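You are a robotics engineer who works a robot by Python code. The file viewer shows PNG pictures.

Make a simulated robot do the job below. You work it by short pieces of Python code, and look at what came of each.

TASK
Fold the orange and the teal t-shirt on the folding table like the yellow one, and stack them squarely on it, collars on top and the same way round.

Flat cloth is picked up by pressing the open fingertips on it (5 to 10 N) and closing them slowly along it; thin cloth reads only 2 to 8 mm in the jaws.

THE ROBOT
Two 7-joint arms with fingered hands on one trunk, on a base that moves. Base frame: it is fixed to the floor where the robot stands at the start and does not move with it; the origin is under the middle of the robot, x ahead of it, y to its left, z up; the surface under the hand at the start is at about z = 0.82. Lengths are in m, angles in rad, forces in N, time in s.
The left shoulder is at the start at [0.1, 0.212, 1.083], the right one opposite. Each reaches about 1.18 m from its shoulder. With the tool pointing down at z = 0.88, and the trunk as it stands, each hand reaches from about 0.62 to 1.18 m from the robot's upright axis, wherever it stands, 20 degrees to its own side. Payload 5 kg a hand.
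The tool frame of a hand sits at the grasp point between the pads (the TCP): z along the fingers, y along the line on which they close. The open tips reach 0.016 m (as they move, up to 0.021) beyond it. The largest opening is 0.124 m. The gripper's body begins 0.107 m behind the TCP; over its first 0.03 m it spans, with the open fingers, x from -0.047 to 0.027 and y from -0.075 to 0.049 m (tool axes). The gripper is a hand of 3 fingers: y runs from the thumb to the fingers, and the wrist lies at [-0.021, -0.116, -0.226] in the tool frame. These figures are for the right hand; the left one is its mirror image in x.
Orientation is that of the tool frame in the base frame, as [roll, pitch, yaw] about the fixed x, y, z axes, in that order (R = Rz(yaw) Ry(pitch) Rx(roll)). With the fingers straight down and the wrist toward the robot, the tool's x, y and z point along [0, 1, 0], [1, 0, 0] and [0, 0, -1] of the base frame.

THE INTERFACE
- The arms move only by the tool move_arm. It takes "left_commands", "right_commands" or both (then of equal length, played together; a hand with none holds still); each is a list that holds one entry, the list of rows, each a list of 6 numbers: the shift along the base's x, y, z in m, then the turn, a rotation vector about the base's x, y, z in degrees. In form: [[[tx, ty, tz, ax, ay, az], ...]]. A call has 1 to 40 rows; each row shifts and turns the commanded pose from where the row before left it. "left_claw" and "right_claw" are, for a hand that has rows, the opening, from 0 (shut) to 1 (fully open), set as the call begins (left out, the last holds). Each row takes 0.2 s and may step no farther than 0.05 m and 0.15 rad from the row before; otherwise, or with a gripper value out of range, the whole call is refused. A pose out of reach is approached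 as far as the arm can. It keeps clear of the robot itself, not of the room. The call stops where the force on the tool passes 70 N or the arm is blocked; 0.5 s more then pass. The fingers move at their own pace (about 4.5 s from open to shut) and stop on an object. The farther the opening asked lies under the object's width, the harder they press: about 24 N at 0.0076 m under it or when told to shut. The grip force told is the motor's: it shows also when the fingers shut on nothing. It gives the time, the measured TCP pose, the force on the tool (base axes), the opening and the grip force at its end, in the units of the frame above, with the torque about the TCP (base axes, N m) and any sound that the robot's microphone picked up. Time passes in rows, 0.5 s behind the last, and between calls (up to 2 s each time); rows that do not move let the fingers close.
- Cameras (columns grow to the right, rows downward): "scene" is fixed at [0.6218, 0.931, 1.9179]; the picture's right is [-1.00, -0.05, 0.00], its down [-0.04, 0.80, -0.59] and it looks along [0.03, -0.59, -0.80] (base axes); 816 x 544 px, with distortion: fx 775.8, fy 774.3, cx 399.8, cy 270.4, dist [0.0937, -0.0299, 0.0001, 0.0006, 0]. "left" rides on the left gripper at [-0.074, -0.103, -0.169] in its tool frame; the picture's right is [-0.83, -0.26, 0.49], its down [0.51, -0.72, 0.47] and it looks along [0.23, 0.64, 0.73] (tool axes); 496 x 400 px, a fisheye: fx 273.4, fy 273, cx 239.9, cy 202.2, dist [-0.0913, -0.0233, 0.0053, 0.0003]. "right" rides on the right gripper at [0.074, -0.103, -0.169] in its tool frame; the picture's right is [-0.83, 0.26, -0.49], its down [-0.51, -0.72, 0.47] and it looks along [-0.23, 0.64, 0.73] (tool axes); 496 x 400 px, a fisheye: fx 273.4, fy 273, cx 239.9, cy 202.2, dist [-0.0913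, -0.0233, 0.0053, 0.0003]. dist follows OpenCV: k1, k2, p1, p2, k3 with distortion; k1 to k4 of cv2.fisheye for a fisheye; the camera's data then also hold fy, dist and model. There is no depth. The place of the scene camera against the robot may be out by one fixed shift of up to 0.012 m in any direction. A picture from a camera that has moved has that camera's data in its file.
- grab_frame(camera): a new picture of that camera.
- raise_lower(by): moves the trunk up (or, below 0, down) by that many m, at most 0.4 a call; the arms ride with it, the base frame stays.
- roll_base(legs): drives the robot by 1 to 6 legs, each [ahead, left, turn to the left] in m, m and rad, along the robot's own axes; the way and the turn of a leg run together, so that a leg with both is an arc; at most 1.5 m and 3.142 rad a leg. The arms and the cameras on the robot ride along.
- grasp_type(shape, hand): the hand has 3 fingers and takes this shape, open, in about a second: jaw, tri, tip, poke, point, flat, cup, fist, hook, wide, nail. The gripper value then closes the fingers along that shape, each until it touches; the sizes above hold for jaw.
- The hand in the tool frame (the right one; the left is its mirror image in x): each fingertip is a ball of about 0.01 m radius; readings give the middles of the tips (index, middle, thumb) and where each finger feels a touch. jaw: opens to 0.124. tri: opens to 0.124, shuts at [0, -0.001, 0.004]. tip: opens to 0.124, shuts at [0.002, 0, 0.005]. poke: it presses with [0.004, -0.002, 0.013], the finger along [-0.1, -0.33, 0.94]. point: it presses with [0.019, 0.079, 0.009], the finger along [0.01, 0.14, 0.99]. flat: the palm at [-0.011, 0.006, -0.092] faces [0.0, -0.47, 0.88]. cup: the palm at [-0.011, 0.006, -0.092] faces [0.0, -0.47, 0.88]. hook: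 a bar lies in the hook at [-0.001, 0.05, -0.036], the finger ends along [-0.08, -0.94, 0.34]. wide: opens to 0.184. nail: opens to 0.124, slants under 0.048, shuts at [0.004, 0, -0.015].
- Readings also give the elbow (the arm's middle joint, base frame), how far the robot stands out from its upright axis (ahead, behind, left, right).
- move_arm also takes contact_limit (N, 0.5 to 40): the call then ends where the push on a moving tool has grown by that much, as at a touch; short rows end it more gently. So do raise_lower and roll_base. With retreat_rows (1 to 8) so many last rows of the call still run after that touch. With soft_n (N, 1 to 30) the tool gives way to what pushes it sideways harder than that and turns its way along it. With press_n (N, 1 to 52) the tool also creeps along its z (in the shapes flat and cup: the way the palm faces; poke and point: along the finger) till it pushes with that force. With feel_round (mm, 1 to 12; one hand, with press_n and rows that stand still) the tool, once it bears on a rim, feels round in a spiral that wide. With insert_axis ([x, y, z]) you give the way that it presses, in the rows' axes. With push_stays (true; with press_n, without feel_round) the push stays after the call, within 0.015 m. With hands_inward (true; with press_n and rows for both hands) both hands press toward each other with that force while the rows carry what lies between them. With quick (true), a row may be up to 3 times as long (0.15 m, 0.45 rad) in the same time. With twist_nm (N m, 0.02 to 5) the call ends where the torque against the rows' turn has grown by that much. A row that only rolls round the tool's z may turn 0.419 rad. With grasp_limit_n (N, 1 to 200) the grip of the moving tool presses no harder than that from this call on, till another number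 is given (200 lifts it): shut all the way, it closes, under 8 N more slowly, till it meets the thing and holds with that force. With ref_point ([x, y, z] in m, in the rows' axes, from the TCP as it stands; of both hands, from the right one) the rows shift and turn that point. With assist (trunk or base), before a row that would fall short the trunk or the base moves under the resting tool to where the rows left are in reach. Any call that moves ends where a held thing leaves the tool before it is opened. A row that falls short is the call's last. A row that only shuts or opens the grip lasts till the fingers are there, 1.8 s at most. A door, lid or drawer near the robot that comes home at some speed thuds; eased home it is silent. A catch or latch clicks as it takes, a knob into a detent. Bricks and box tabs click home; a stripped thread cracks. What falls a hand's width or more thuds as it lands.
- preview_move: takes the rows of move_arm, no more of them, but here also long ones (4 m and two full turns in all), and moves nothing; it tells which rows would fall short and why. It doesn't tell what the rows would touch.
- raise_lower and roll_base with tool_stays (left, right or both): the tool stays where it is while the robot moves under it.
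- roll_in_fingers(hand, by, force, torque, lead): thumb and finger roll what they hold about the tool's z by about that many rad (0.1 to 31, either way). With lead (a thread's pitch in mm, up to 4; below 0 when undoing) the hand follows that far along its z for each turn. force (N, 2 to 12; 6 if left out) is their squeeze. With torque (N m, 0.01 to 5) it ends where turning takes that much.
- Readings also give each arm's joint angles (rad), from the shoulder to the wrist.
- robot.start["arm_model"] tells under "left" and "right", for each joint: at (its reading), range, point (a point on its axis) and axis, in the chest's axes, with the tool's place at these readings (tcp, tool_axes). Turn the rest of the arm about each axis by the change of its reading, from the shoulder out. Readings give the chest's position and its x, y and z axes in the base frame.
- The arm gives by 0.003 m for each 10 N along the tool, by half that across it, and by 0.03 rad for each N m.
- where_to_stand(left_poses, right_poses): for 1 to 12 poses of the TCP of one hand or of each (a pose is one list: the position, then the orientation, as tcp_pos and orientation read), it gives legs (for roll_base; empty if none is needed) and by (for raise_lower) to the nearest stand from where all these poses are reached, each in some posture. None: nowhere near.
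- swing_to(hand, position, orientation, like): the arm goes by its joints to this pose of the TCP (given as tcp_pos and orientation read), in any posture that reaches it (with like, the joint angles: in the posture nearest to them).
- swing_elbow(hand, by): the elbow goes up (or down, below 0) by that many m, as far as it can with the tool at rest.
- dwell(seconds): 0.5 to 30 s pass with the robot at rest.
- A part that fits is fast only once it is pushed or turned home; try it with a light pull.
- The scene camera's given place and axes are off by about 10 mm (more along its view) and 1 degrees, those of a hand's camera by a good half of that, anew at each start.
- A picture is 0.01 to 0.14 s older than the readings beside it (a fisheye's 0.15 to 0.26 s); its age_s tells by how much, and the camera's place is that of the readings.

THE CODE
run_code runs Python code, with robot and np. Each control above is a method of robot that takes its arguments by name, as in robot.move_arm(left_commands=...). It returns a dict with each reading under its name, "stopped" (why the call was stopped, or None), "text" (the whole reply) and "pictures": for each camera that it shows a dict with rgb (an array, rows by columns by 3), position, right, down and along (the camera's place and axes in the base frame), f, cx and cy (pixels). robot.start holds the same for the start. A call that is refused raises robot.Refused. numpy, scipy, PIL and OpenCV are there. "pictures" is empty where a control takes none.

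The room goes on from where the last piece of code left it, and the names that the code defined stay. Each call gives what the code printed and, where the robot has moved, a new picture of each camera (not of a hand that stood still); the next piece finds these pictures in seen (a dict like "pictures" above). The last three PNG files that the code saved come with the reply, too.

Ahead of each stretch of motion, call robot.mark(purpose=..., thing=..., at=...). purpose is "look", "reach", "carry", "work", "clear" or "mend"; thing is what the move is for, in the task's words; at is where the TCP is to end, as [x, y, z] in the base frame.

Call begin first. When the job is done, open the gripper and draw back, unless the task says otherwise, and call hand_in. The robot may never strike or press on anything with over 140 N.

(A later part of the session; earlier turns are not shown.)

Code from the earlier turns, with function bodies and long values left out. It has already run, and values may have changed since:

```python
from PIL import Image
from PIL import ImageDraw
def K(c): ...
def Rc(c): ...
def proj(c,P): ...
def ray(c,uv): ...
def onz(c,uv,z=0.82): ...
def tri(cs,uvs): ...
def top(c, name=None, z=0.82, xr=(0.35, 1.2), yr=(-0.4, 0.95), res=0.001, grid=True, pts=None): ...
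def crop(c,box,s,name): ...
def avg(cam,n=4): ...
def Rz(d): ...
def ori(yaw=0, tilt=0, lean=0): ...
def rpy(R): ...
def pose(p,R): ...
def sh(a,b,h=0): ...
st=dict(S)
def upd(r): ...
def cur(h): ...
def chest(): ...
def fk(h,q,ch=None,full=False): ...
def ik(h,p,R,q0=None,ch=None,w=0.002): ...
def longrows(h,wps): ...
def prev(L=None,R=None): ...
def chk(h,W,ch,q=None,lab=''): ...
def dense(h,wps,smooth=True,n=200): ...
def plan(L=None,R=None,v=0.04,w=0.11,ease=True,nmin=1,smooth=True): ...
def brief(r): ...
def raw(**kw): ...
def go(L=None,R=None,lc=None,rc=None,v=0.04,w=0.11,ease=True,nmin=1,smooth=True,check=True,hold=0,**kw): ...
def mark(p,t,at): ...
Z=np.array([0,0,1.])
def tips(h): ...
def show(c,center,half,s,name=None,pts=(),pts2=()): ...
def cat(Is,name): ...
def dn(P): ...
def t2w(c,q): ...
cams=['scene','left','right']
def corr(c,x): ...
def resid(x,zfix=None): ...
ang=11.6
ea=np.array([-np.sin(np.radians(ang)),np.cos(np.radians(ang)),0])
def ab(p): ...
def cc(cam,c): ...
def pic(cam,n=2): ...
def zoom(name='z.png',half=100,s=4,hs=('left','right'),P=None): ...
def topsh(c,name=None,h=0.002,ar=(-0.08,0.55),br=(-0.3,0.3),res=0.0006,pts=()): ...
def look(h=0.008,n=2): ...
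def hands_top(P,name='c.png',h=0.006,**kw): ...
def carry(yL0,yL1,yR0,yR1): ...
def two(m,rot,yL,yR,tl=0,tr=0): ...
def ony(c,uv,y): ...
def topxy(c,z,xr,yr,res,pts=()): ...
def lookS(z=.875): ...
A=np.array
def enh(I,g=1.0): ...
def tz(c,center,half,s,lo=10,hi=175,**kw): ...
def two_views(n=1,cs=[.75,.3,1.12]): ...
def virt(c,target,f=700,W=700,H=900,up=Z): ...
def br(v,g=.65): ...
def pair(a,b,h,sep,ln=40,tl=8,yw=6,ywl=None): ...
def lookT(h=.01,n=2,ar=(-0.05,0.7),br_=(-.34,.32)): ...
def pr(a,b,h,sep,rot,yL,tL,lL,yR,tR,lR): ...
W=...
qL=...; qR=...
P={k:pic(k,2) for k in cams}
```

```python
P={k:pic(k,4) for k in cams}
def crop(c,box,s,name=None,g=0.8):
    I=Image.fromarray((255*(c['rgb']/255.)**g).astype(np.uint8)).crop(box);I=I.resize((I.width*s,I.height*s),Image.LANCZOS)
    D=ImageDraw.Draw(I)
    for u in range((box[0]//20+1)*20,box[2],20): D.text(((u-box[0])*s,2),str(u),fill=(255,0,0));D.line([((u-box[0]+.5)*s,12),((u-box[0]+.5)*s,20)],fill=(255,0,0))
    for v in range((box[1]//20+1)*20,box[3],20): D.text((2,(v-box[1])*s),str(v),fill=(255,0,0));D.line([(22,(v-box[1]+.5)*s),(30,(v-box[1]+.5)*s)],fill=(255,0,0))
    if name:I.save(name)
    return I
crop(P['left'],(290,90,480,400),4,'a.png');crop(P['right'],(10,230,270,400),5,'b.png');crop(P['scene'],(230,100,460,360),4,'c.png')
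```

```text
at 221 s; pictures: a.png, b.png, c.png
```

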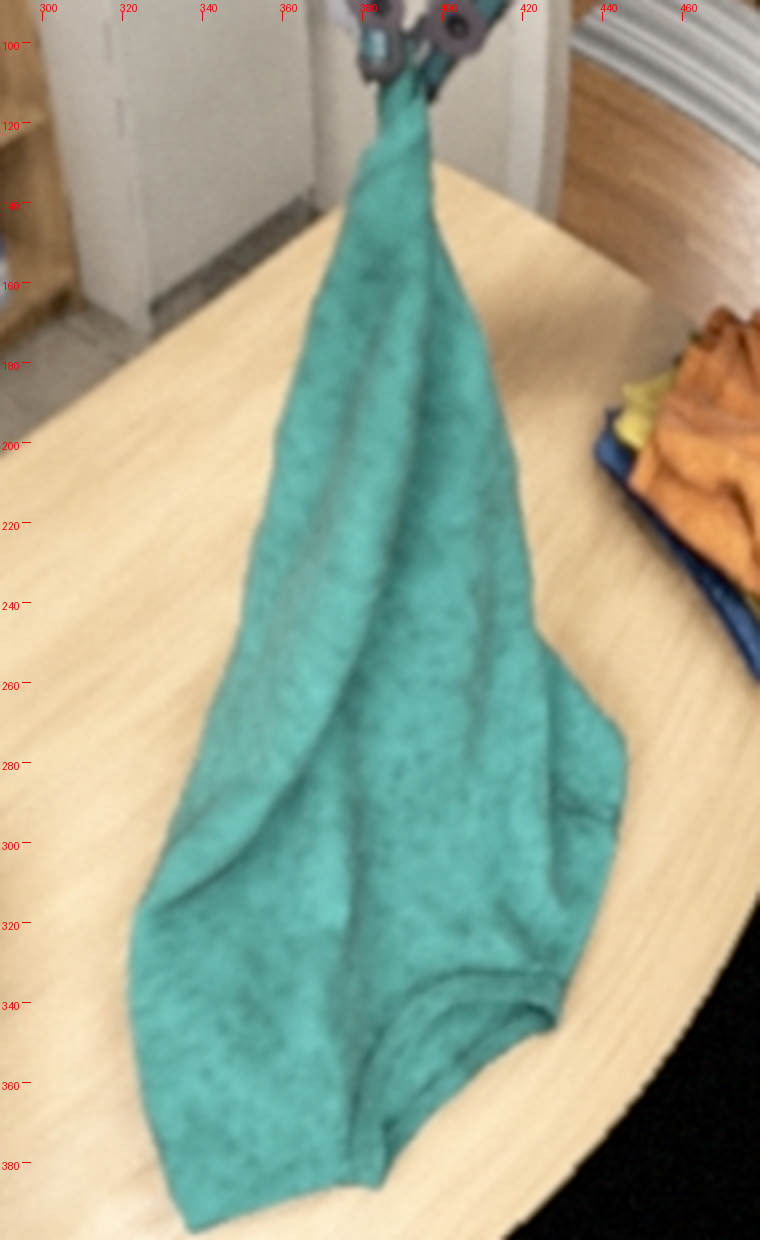

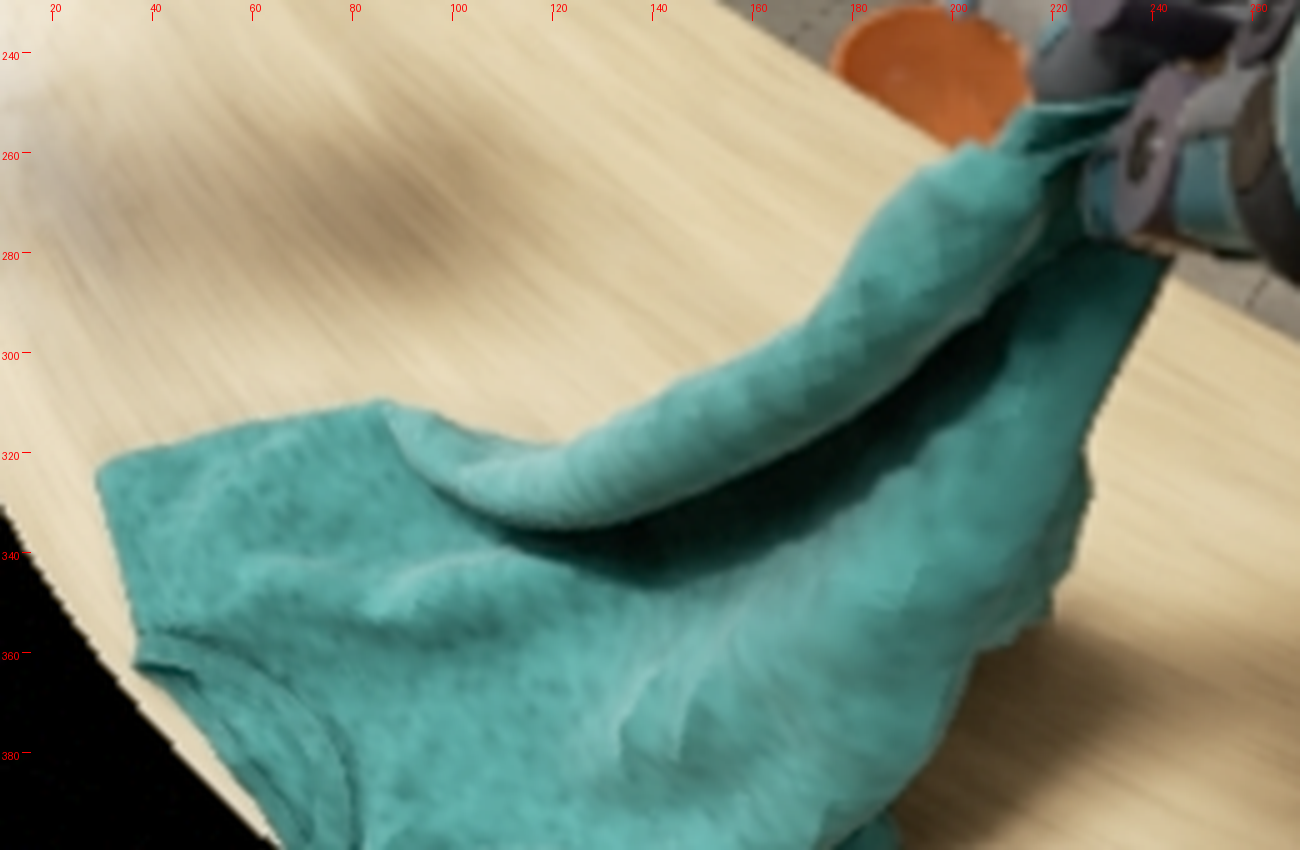

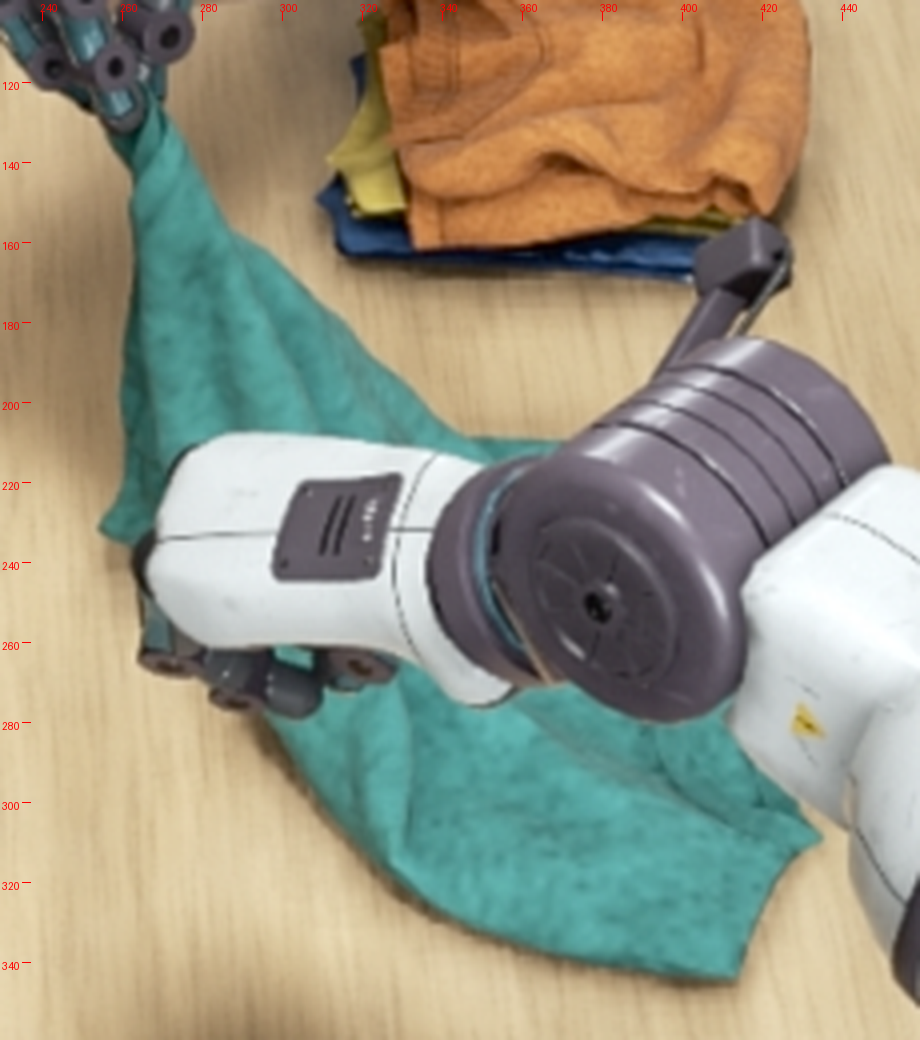

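```python
S=P['scene']
pts=[onz(S,(255,231),0.82+h) for h in (0.0,0.03,0.06,0.09,0.12,0.15)]
pts=[np.ravel(p) for p in pts]
for p in pts: print(np.round(ab(p),3),np.round(proj(P['right'],p),0),np.round(proj(P['left'],p),0))
I1=topsh(P['left'],h=0.006,ar=(0.05,0.5),br=(-0.28,0.24),res=.0006)
I2=topsh(P['scene'],h=0.006,ar=(0.05,0.5),br=(-0.28,0.24),res=.0006)
cat([I1,I2],'a.png')
tz(P['right'],pts[1],70,7,name='b.png',pts2=pts)
tz(P['scene'],pts[1],70,7,name='c.png')
```

```text
[ 0.085  0.156 -0.   ] [[227. 347.]] [[366. 213.]]
[0.11  0.153 0.03 ] [[216. 334.]] [[360. 211.]]
[0.136 0.15  0.06 ] [[203. 320.]] [[354. 209.]]
[0.161 0.146 0.09 ] [[189. 303.]] [[347. 206.]]
[0.187 0.143 0.12 ] [[174. 284.]] [[338. 203.]]
[0.212 0.139 0.15 ] [[158. 262.]] [[328. 200.]]
at 221 s; pictures: a.png, b.png, c.png
```

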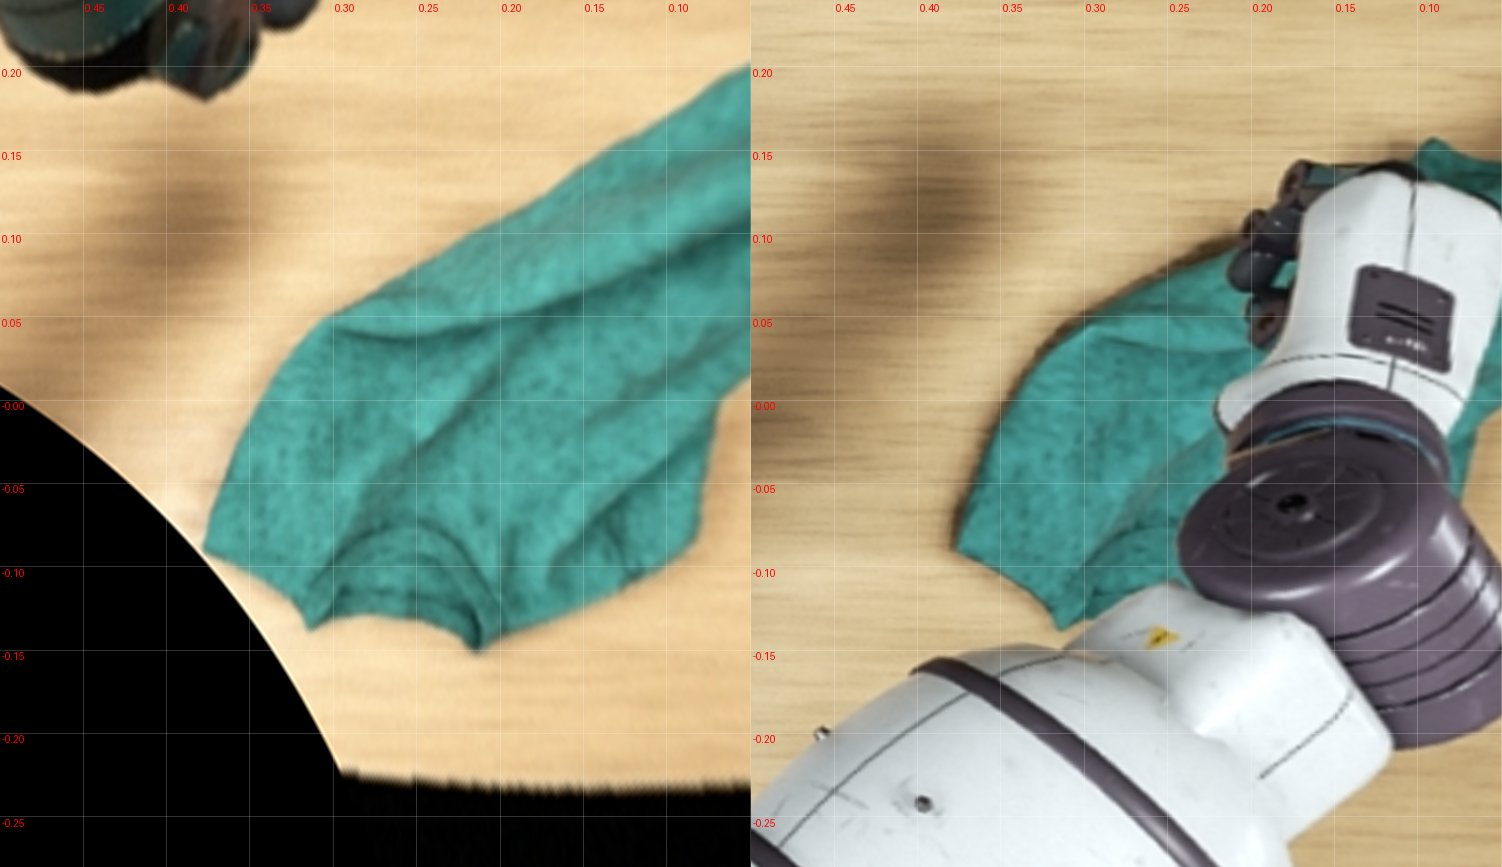

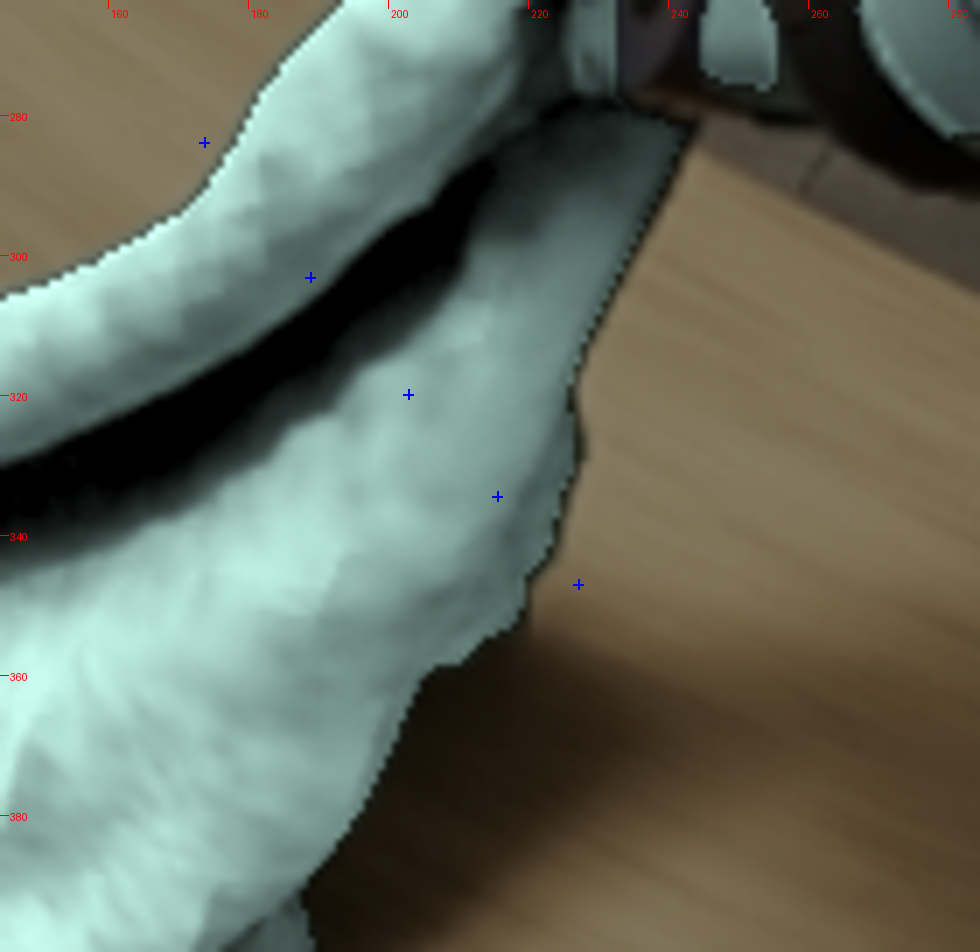

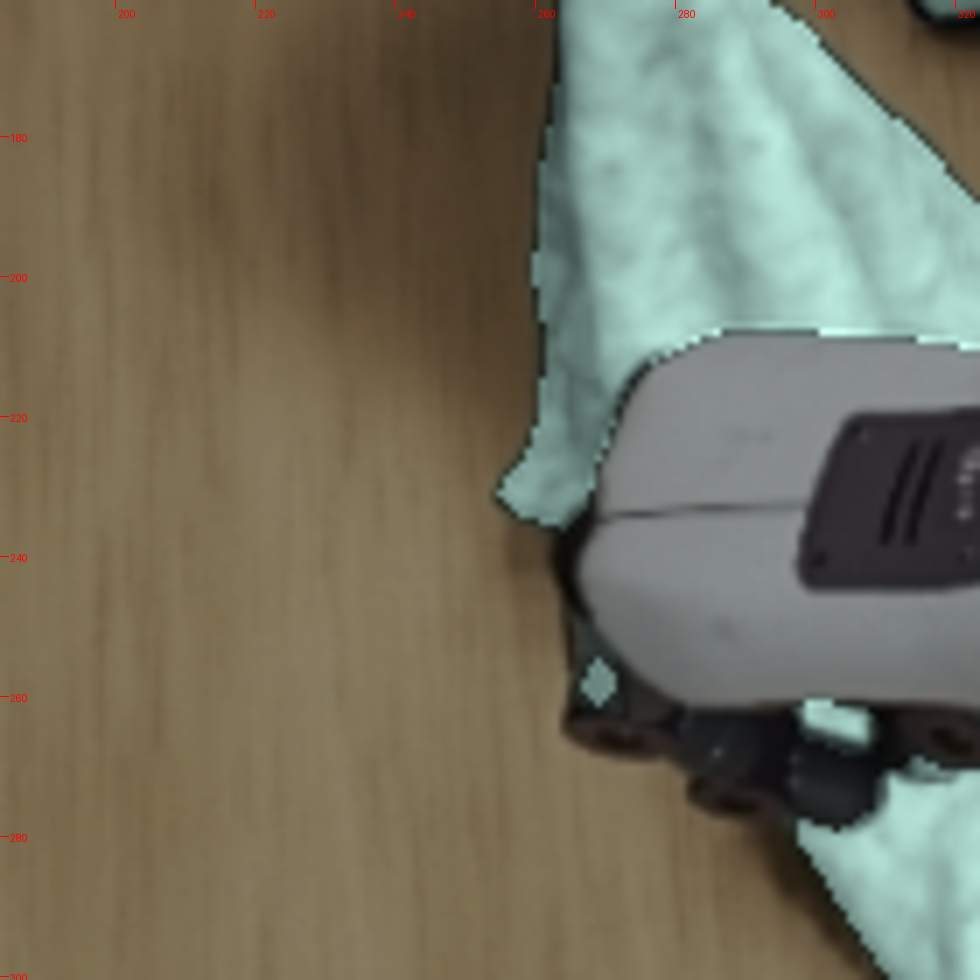

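```python
mark('mend','teal t-shirt shoulder (after the missed corner pinch)',sh(0.11,-0.08,0.016))
go(L=[(sh(0.27,-0.02,0.2),ori(ang-45,4,-6)),(sh(0.165,-0.045,0.095),ori(ang-72,0,0))],lc=0.33,v=0.04)
P={k:pic(k,3) for k in cams}
I1=topsh(P['left'],h=0.008,ar=(0.02,0.3),br=(-0.2,0.08),res=.0003)
I1.save('a.png')
tz(P['left'],sh(0.13,-0.08,0.008),110,4,name='b.png')
```

```text
rows 11
t 223.4 stopped None
  left [0.7262, 0.0755, 0.9149] F [-0.5, 0.0, 0.4] w 0.0416 gf 0.1 q [1.74, 0.798, -1.545, 1.759, 1.452, -0.815, -0.119] el [0.4109, 0.529, 1.1961]
  right [0.8869, 0.0391, 1.0994] F [0.8, 0.3, -0.8] w 0.0 gf 23.6 q [1.723, 0.546, -1.203, 1.464, 1.316, -0.799, 0.463] el [0.477, -0.432, 1.1851]
   | left joints allow a turn about the tool's z of: [1.745, -2.967]
at 223 s; pictures: scene, left, a.png, b.png
```

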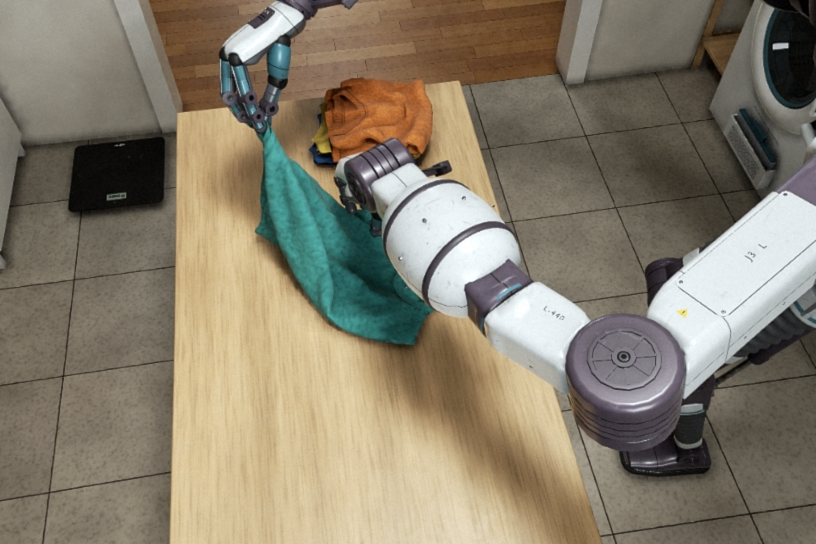

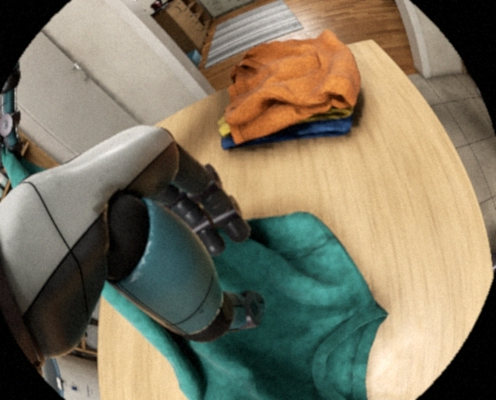

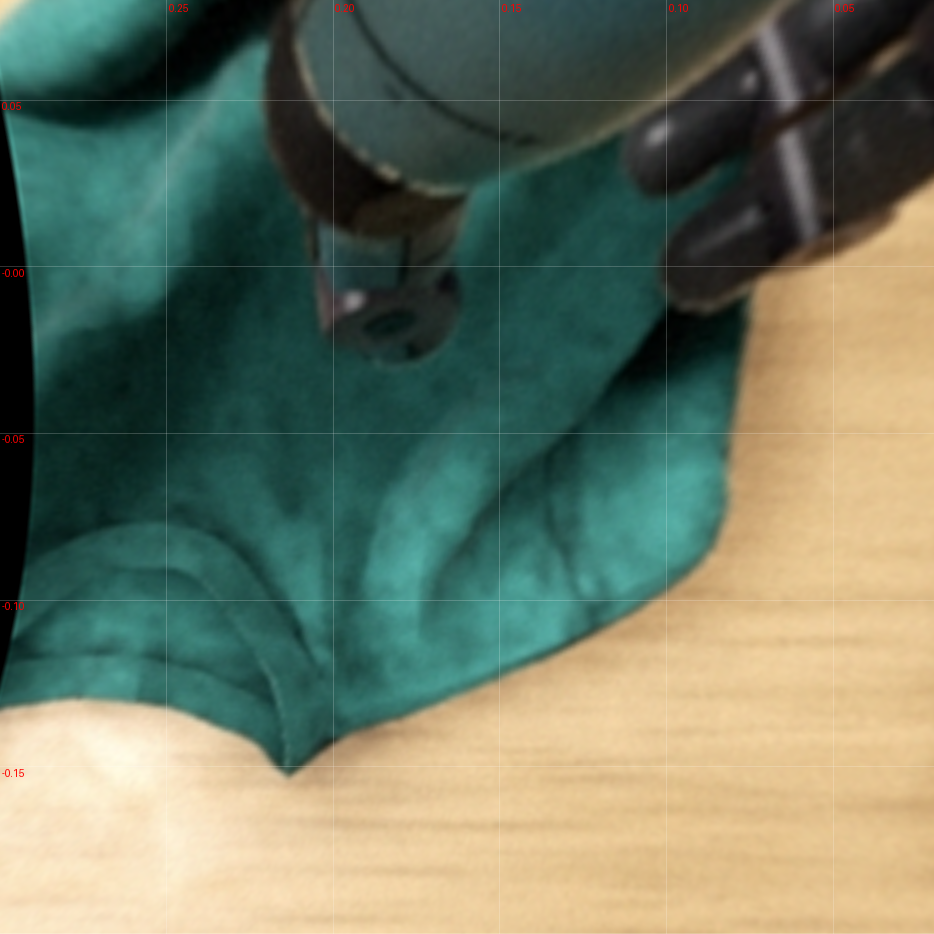

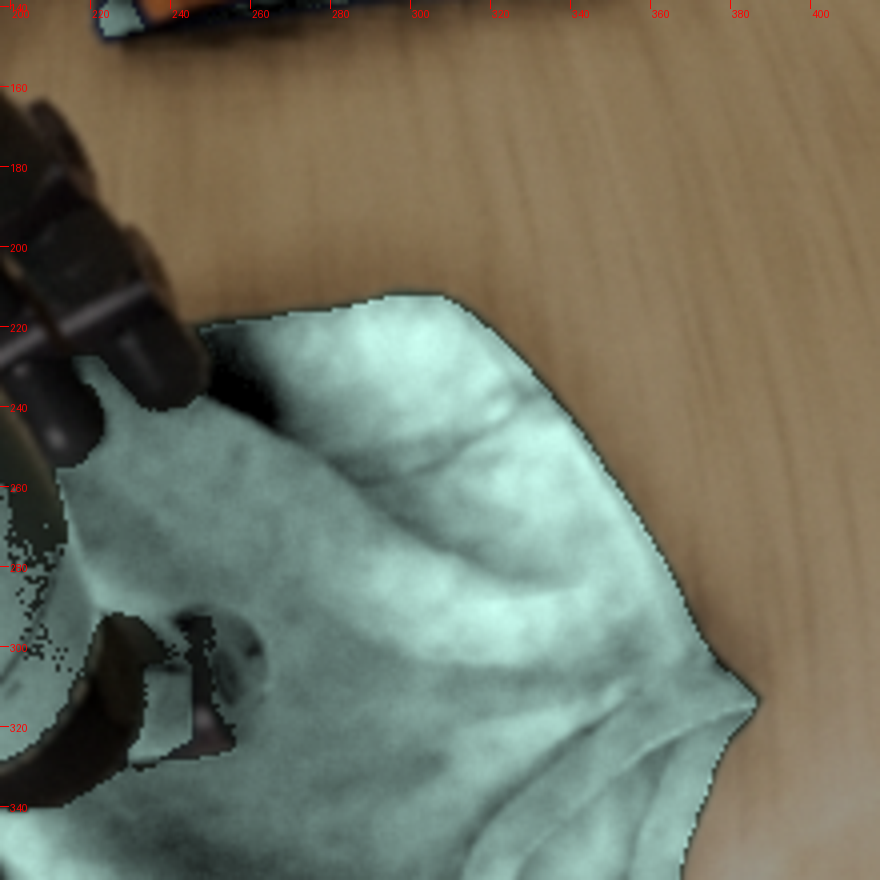

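```python
T=sh(0.118,-0.079,0.03)
go(L=[(sh(0.125,-0.075,0.05),ori(ang-79,1)),(T,ori(ang-80,1))],lc=0.28,v=0.03)
tp=tips('left');print([np.round(ab(p),3) for p in tp])
raw(left_commands=[[[0.]*6]*7],press_n=7)
c=pic('left',2);tz(c,cur('left')[0],70,6,name='a.png')
print(st['left_fingertips'],st.get('left_touch'))
```

```text
rows 5
t 224.9 stopped None
  left [0.7008, 0.0223, 0.8508] F [-0.1, 0.0, 0.1] w 0.0341 gf 0.0 q [1.658, 0.712, -1.576, 1.726, 1.435, -0.749, -0.223] el [0.4271, 0.497, 1.1599]
  right [0.8868, 0.0391, 1.0995] F [0.8, 0.2, -0.9] w 0.0 gf 24.1 q [1.721, 0.546, -1.204, 1.463, 1.316, -0.798, 0.461] el [0.4758, -0.4322, 1.1848]
   | left joints allow a turn about the tool's z of: [2.793, -2.967]
[array([ 0.09 , -0.084,  0.027]), array([ 0.094, -0.059,  0.026]), array([ 0.146, -0.085,  0.026])]
t 226.7 stopped None
  left [0.701, 0.0217, 0.8366] F [0.9, -0.2, 6.2] w 0.0343 gf 0.1 q [1.637, 0.705, -1.578, 1.712, 1.421, -0.733, -0.23] el [0.4259, 0.495, 1.1511]
  right [0.8862, 0.0389, 1.0997] F [0.8, 0.2, -0.8] w 0.0 gf 24.0 q [1.721, 0.546, -1.204, 1.463, 1.316, -0.798, 0.461] el [0.4758, -0.4322, 1.1848]
   | left_mean force: [0.04, -0.16, 1.36]
   | right_mean force: [0.86, 0.32, -0.92]
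   | left joints allow a turn about the tool's z of: [2.793, -2.967]
[[-0.0081, 0.027, 0.0052], [0.0165, 0.027, 0.0049], [-0.0007, -0.0286, 0.0041]] [None, None, [-0.0016, -0.0159, 0.0177]]
at 227 s; pictures: scene, left, a.png
```

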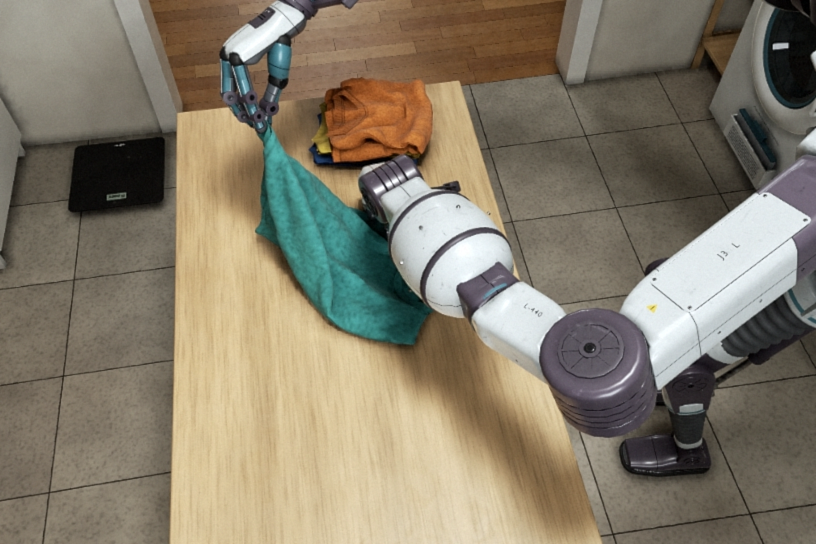

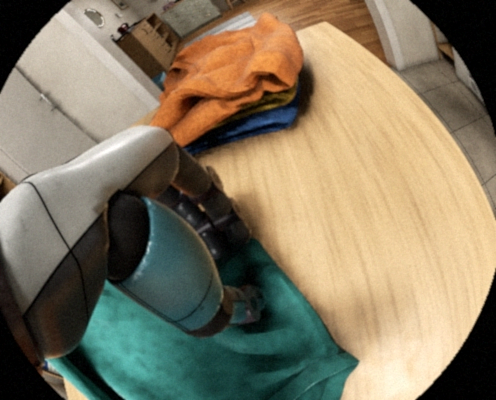

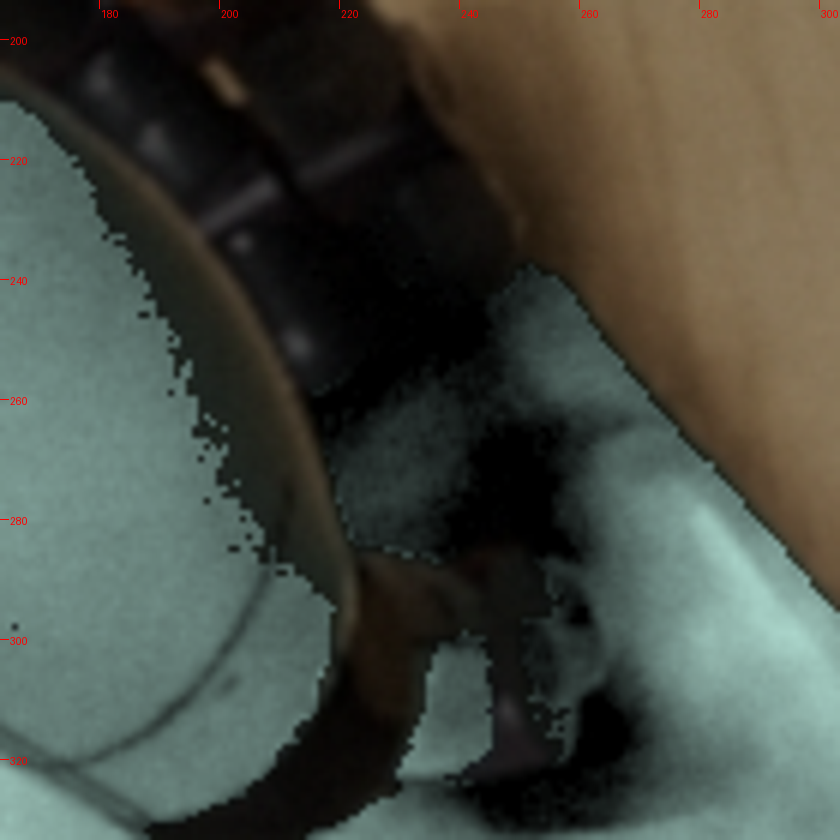

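```python
d=0.008*ea/6
raw(left_commands=[[list(d)+[0,0,0]]*6+[[0.]*6]*3],left_claw=0,press_n=7)
print(st['left_fingertips'])
c=pic('left',2);crop(c,(170,190,330,350),5,'a.png',g=0.55)
def pf(x,y,z,sep,rot,yL,tL,lL,yR,tR,lR,dz=0):
    u=np.array([np.cos(np.radians(rot)),np.sin(np.radians(rot)),0])*sep/2
    m=np.array([x,y,z]);return (m-u+[0,0,dz],ori(yL,tL,lL)),(m+u,ori(yR,tR,lR))
W=[pf(0.785,0.02,1.03,0.25,2,-68,3,0, 25,15,20,dz=-0.0),
   pf(0.76,-0.01,1.2,0.35,-6,-60,12,0, 18,25,12),
   pf(0.75,-0.04,1.3,0.37,-10,-55,20,0, 12,32,5),
   pf(0.755,0.02,1.22,0.37,-10,-55,15,0, 14,30,5),
   pf(0.77,0.15,1.05,0.37,-10,-60,5,0, 20,28,0),
   pf(0.79,0.28,0.91,0.37,-10,-65,0,0, 26,28,0)]
prev([w[0] for w in W],[w[1] for w in W])
qL=st['left_joint angles'];qR=st['right_joint angles']
for l,r in W:
    qL,e1=ik('left',*l,q0=qL);qR,e2=ik('right',*r,q0=qR)
    print(np.round(l[0],3),np.round(qL,2),round(e1,3),'|',np.round(r[0],3),np.round(qR,2),round(e2,3))
```

```text
t 229.1 stopped None
  left [0.6992, 0.0299, 0.8364] F [-0.7, -0.7, 6.6] w 0.0 gf 23.9 q [1.635, 0.721, -1.574, 1.719, 1.428, -0.735, -0.243] el [0.4219, 0.5001, 1.152]
  right [0.8862, 0.0391, 1.0997] F [0.7, 0.3, -0.9] w 0.0 gf 23.7 q [1.721, 0.546, -1.204, 1.463, 1.316, -0.798, 0.461] el [0.4758, -0.4322, 1.1848]
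   | left_mean force: [0.01, -1.44, 7.5]
   | right_mean force: [0.82, 0.24, -0.92]
   | left joints allow a turn about the tool's z of: [2.793, -2.967]
[[-0.0107, 0.002, 0.0056], [0.0148, 0.0041, 0.0045], [0.0012, -0.0123, 0.0055]]
every row is in reach
left fingertips at the last pose, as now bent (base frame): [[0.603, 0.304, 0.902], [0.624, 0.314, 0.903], [0.606, 0.324, 0.903]]
right fingertips at the last pose, as now bent (base frame): [[0.971, 0.263, 0.907], [0.987, 0.237, 0.907], [0.969, 0.245, 0.903]]
[0.66  0.016 1.03 ] [ 1.84  0.8  -1.47  1.95  1.52 -0.91 -0.05] 0.0 | [0.91  0.024 1.03 ] [ 1.66  0.53 -1.24  1.4   1.24 -0.72  0.46] 0.0
[0.586 0.008 1.2  ] [ 2.01  0.9  -1.32  2.2   1.5  -0.96  0.33] 0.0 | [ 0.934 -0.028  1.2  ] [ 1.8   0.6  -1.16  1.53  0.96 -0.85  0.69] 0.0
[ 0.568 -0.008  1.3  ] [ 2.11  0.9  -1.23  2.25  1.46 -0.96  0.54] 0.0 | [ 0.932 -0.072  1.3  ] [ 1.89  0.64 -1.13  1.62  0.75 -1.    0.83] 0.0
[0.573 0.052 1.22 ] [ 2.02  1.03 -1.29  2.28  1.49 -0.94  0.39] 0.0 | [ 0.937 -0.012  1.22 ] [ 1.82  0.56 -1.18  1.6   0.66 -0.96  0.89] 0.0
[0.588 0.182 1.05 ] [ 1.81  1.22 -1.42  2.18  1.6  -0.87 -0.12] 0.0 | [0.952 0.118 1.05 ] [ 1.67  0.32 -1.29  1.41  0.41 -0.87  0.95] 0.0
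[0.608 0.312 0.91 ] [ 1.63  1.3  -1.48  1.94  1.78 -0.82 -0.66] 0.0 | [0.972 0.248 0.91 ] [ 1.57  0.04 -1.35  0.99  0.29 -0.59  0.95] 0.0
at 229 s; pictures: scene, left, a.png
```

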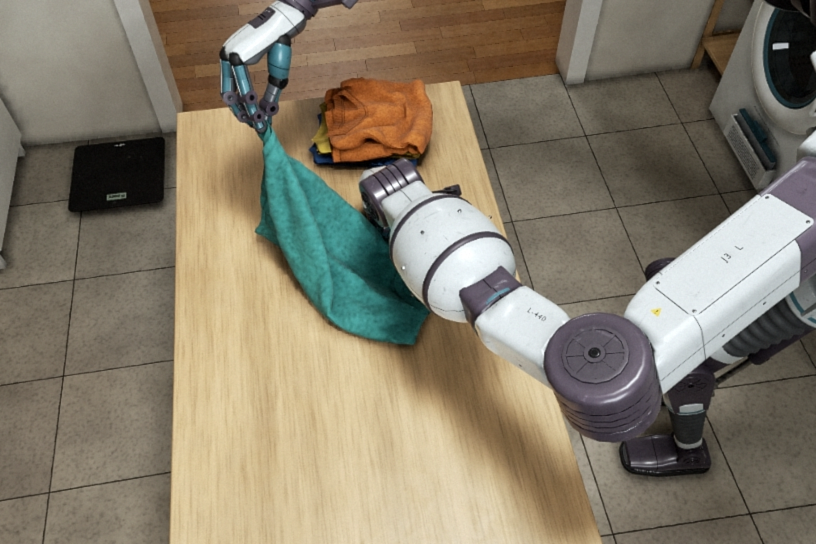

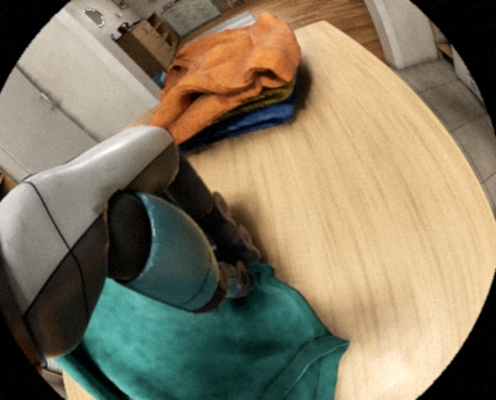

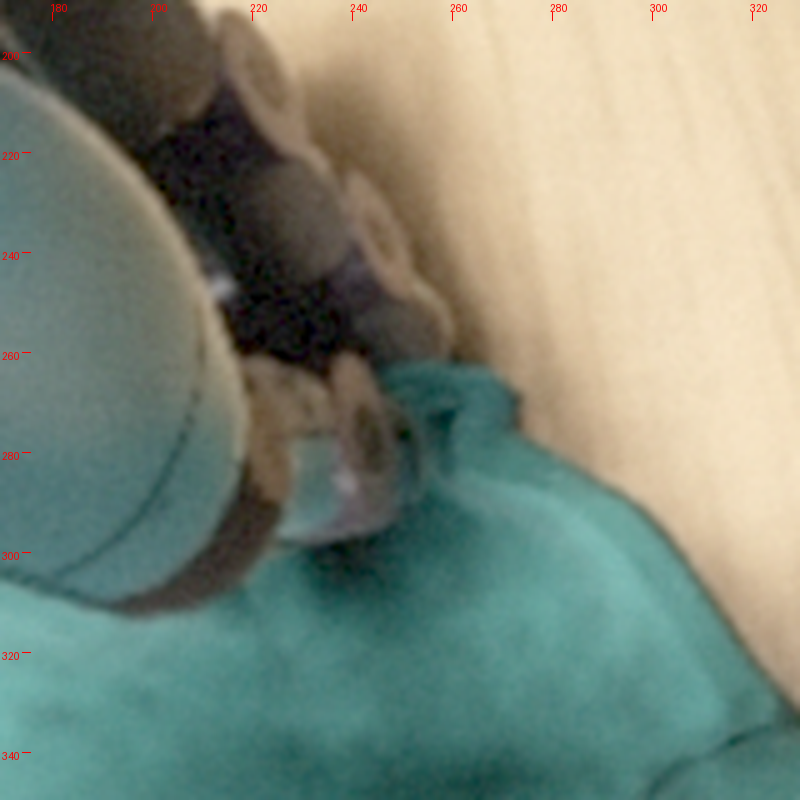

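```python
W0=((A([0.675,0.028,0.95]),ori(-67,2)),(A([0.90,0.03,1.12]),ori(26,17,20)))
W1=pf(0.765,0.005,1.18,0.325,-4,-60,12,0, 18,25,12,dz=-0.03)
W2=pf(0.75,-0.02,1.29,0.35,-10,-55,20,0, 12,32,5)
mark('work','teal t-shirt (turn it over, back up)',W2[0][0])
go(L=[W0[0],W1[0],W2[0]],R=[W0[1],W1[1],W2[1]],v=0.033)
P={k:pic(k,2) for k in cams}
crop(P['scene'],(170,0,570,300),3,'a.png')
cat([Image.fromarray(P[k]['rgb']).resize((992,800),Image.BICUBIC) for k in('left','right')],'b.png')
```

```text
rows 17
t 233.3 stopped None
  left [0.5774, 0.0108, 1.287] F [2.2, -0.5, -0.8] w 0.0 gf 24.5 q [2.079, 0.942, -1.229, 2.243, 1.482, -0.942, 0.471] el [0.367, 0.5791, 1.323]
  right [0.9224, -0.0508, 1.2907] F [-2.3, -1.3, -1.1] w 0.0 gf 24.4 q [1.908, 0.63, -1.176, 1.649, 0.731, -1.002, 0.894] el [0.4671, -0.467, 1.2661]
   | left joints allow a turn about the tool's z of: [3.491, -2.443]
   | right joints allow a turn about the tool's z of: [2.443, -3.316]
at 235 s; pictures: scene, right, left, a.png, b.png
```

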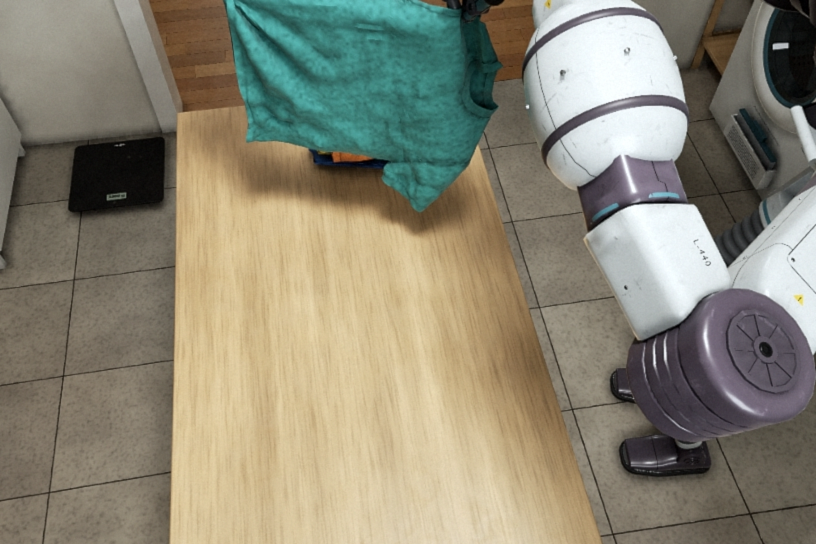

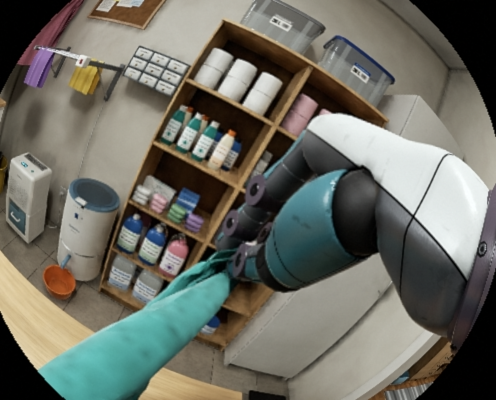

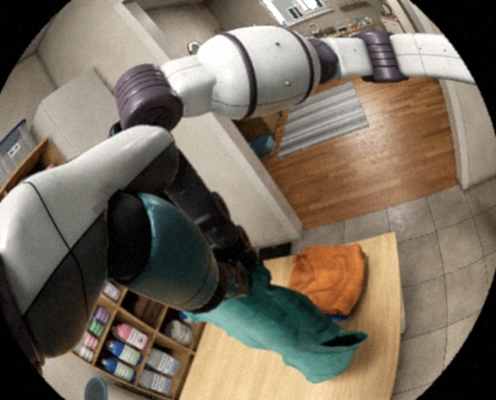

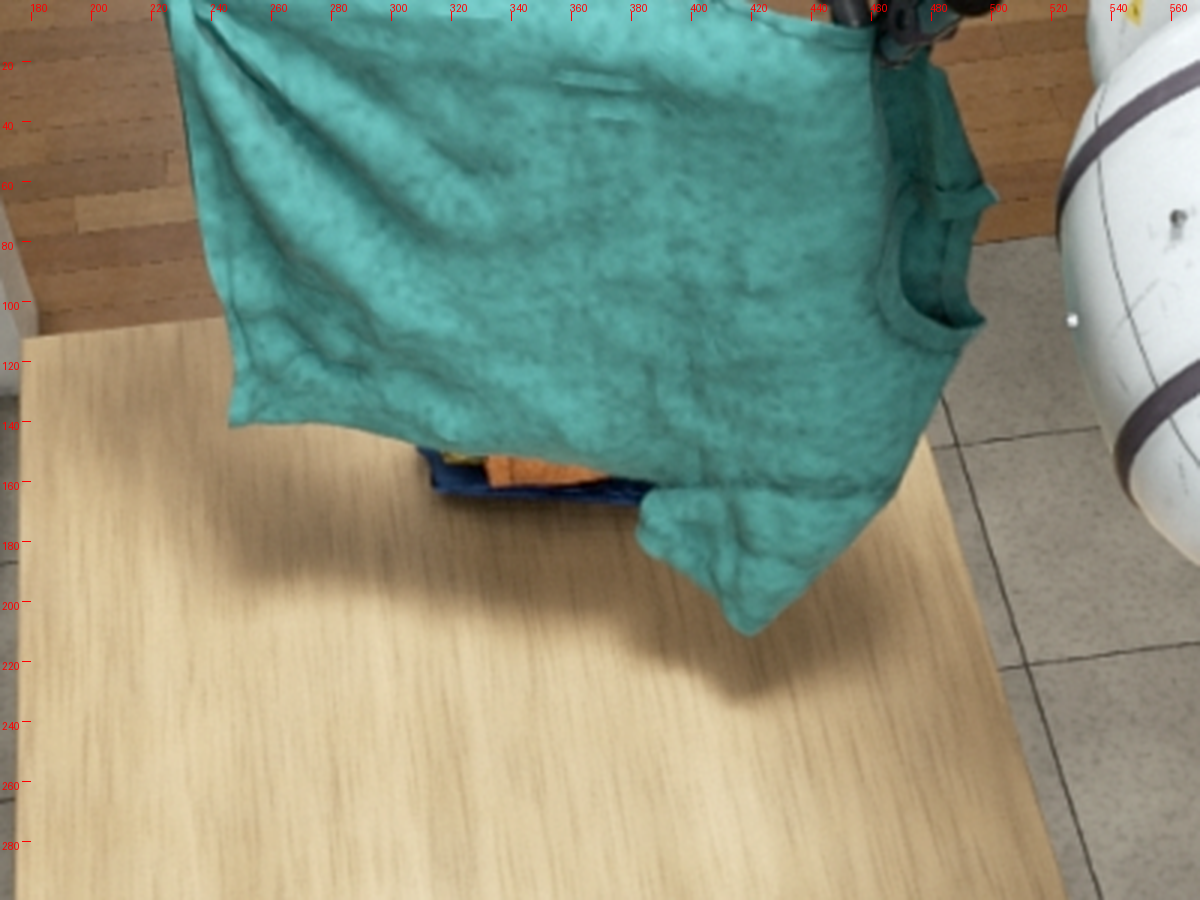

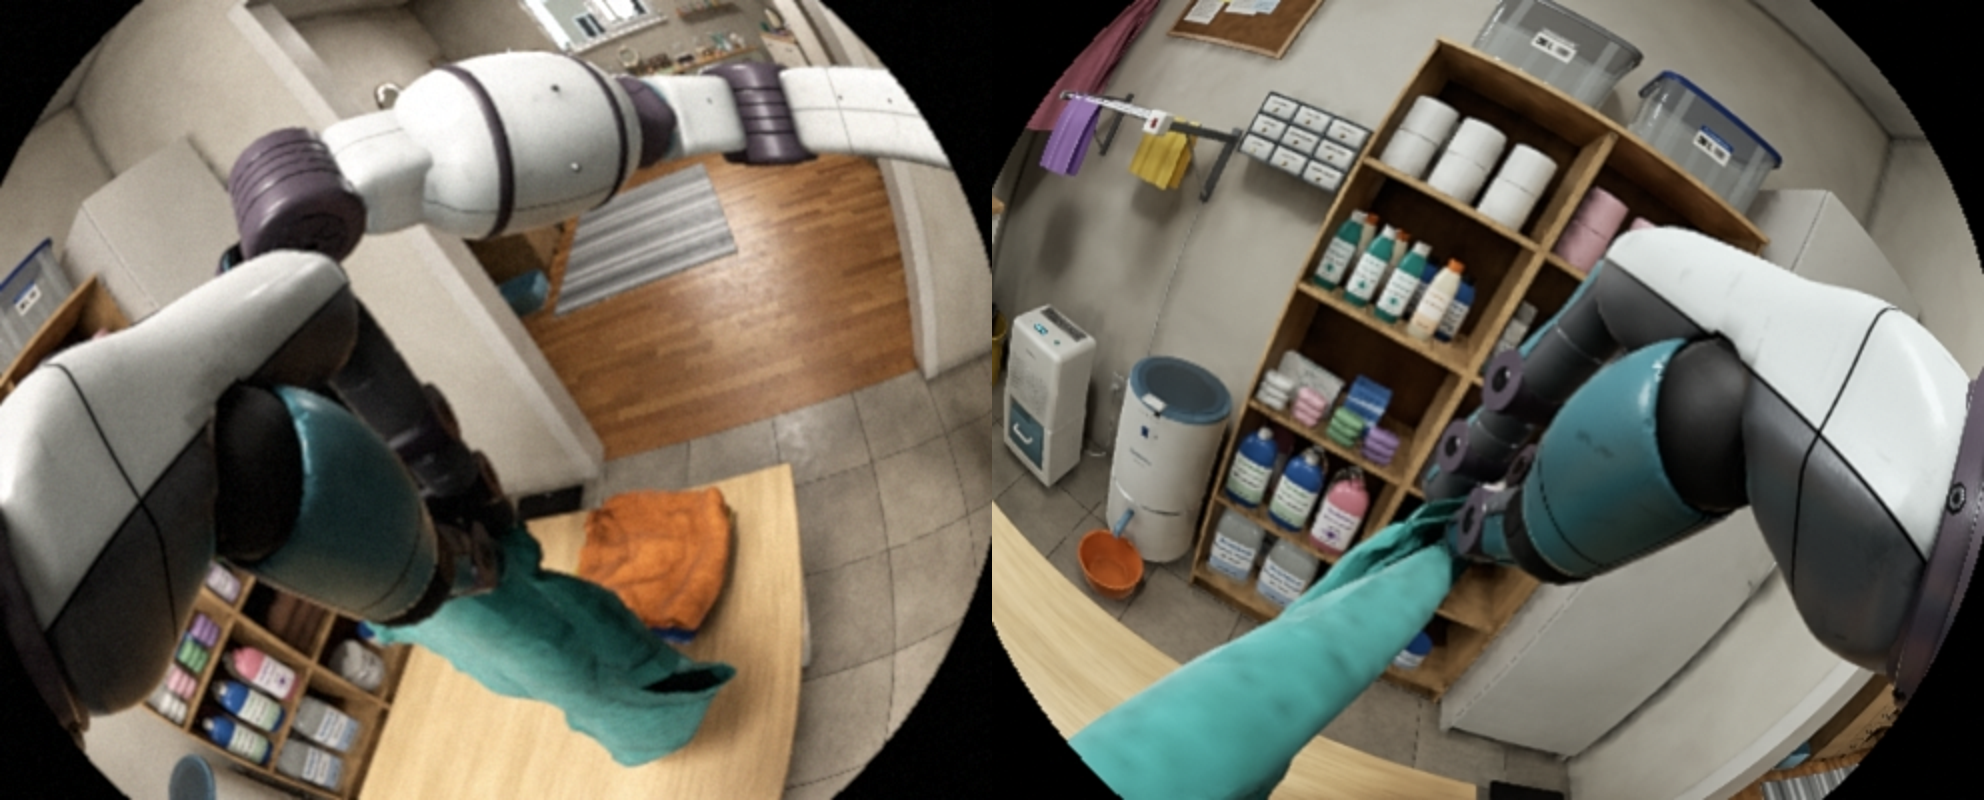

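```python
P={k:pic(k,3) for k in cams}
S=P['scene'];pl,pr_=cur('left')[0],cur('right')[0]
u=(pr_-pl);u[2]=0;u/=np.linalg.norm(u);nn=np.cross(Z,u)
def onpl(c,uv,off=0):
    d=ray(c,uv)[0];t=((pl+off*nn-c['position'])@nn)/(d@nn);return c['position']+t*d
for nme,uv in dict(hem=(246,141),armpit=(387,161),lowtip=(382,177),uptip=(419,211),shoulder=(467,165),neck1=(498,107),neck2=(502,65),mid=(310,148)).items():
    p=onpl(S,uv);print(nme,np.round(p,3),'along',round((p-pl)@u,3),'below',round(pl[2]-p[2],3),np.round(proj(P['left'],p)))
crop(P['left'],(170,240,400,400),5,'a.png');crop(S,(360,130,500,240),7,'b.png')
```

```text
hem [ 0.946 -0.055  0.959] along 0.374 below 0.328 [[214. 309.]]
armpit [ 0.693 -0.01   0.963] along 0.118 below 0.324 [[292. 344.]]
lowtip [ 0.703 -0.012  0.921] along 0.128 below 0.366 [[297. 348.]]
uptip [0.637 0.    0.845] along 0.06 below 0.442 [[333. 365.]]
shoulder [0.557 0.014 0.982] along -0.021 below 0.305 [[351. 362.]]
neck1 [0.518 0.021 1.117] along -0.06 below 0.17 [[357. 350.]]
neck2 [0.52  0.021 1.196] along -0.059 below 0.091 [[338. 329.]]
mid [ 0.829 -0.034  0.966] along 0.256 below 0.321 [[243. 323.]]
at 235 s; pictures: a.png, b.png
```

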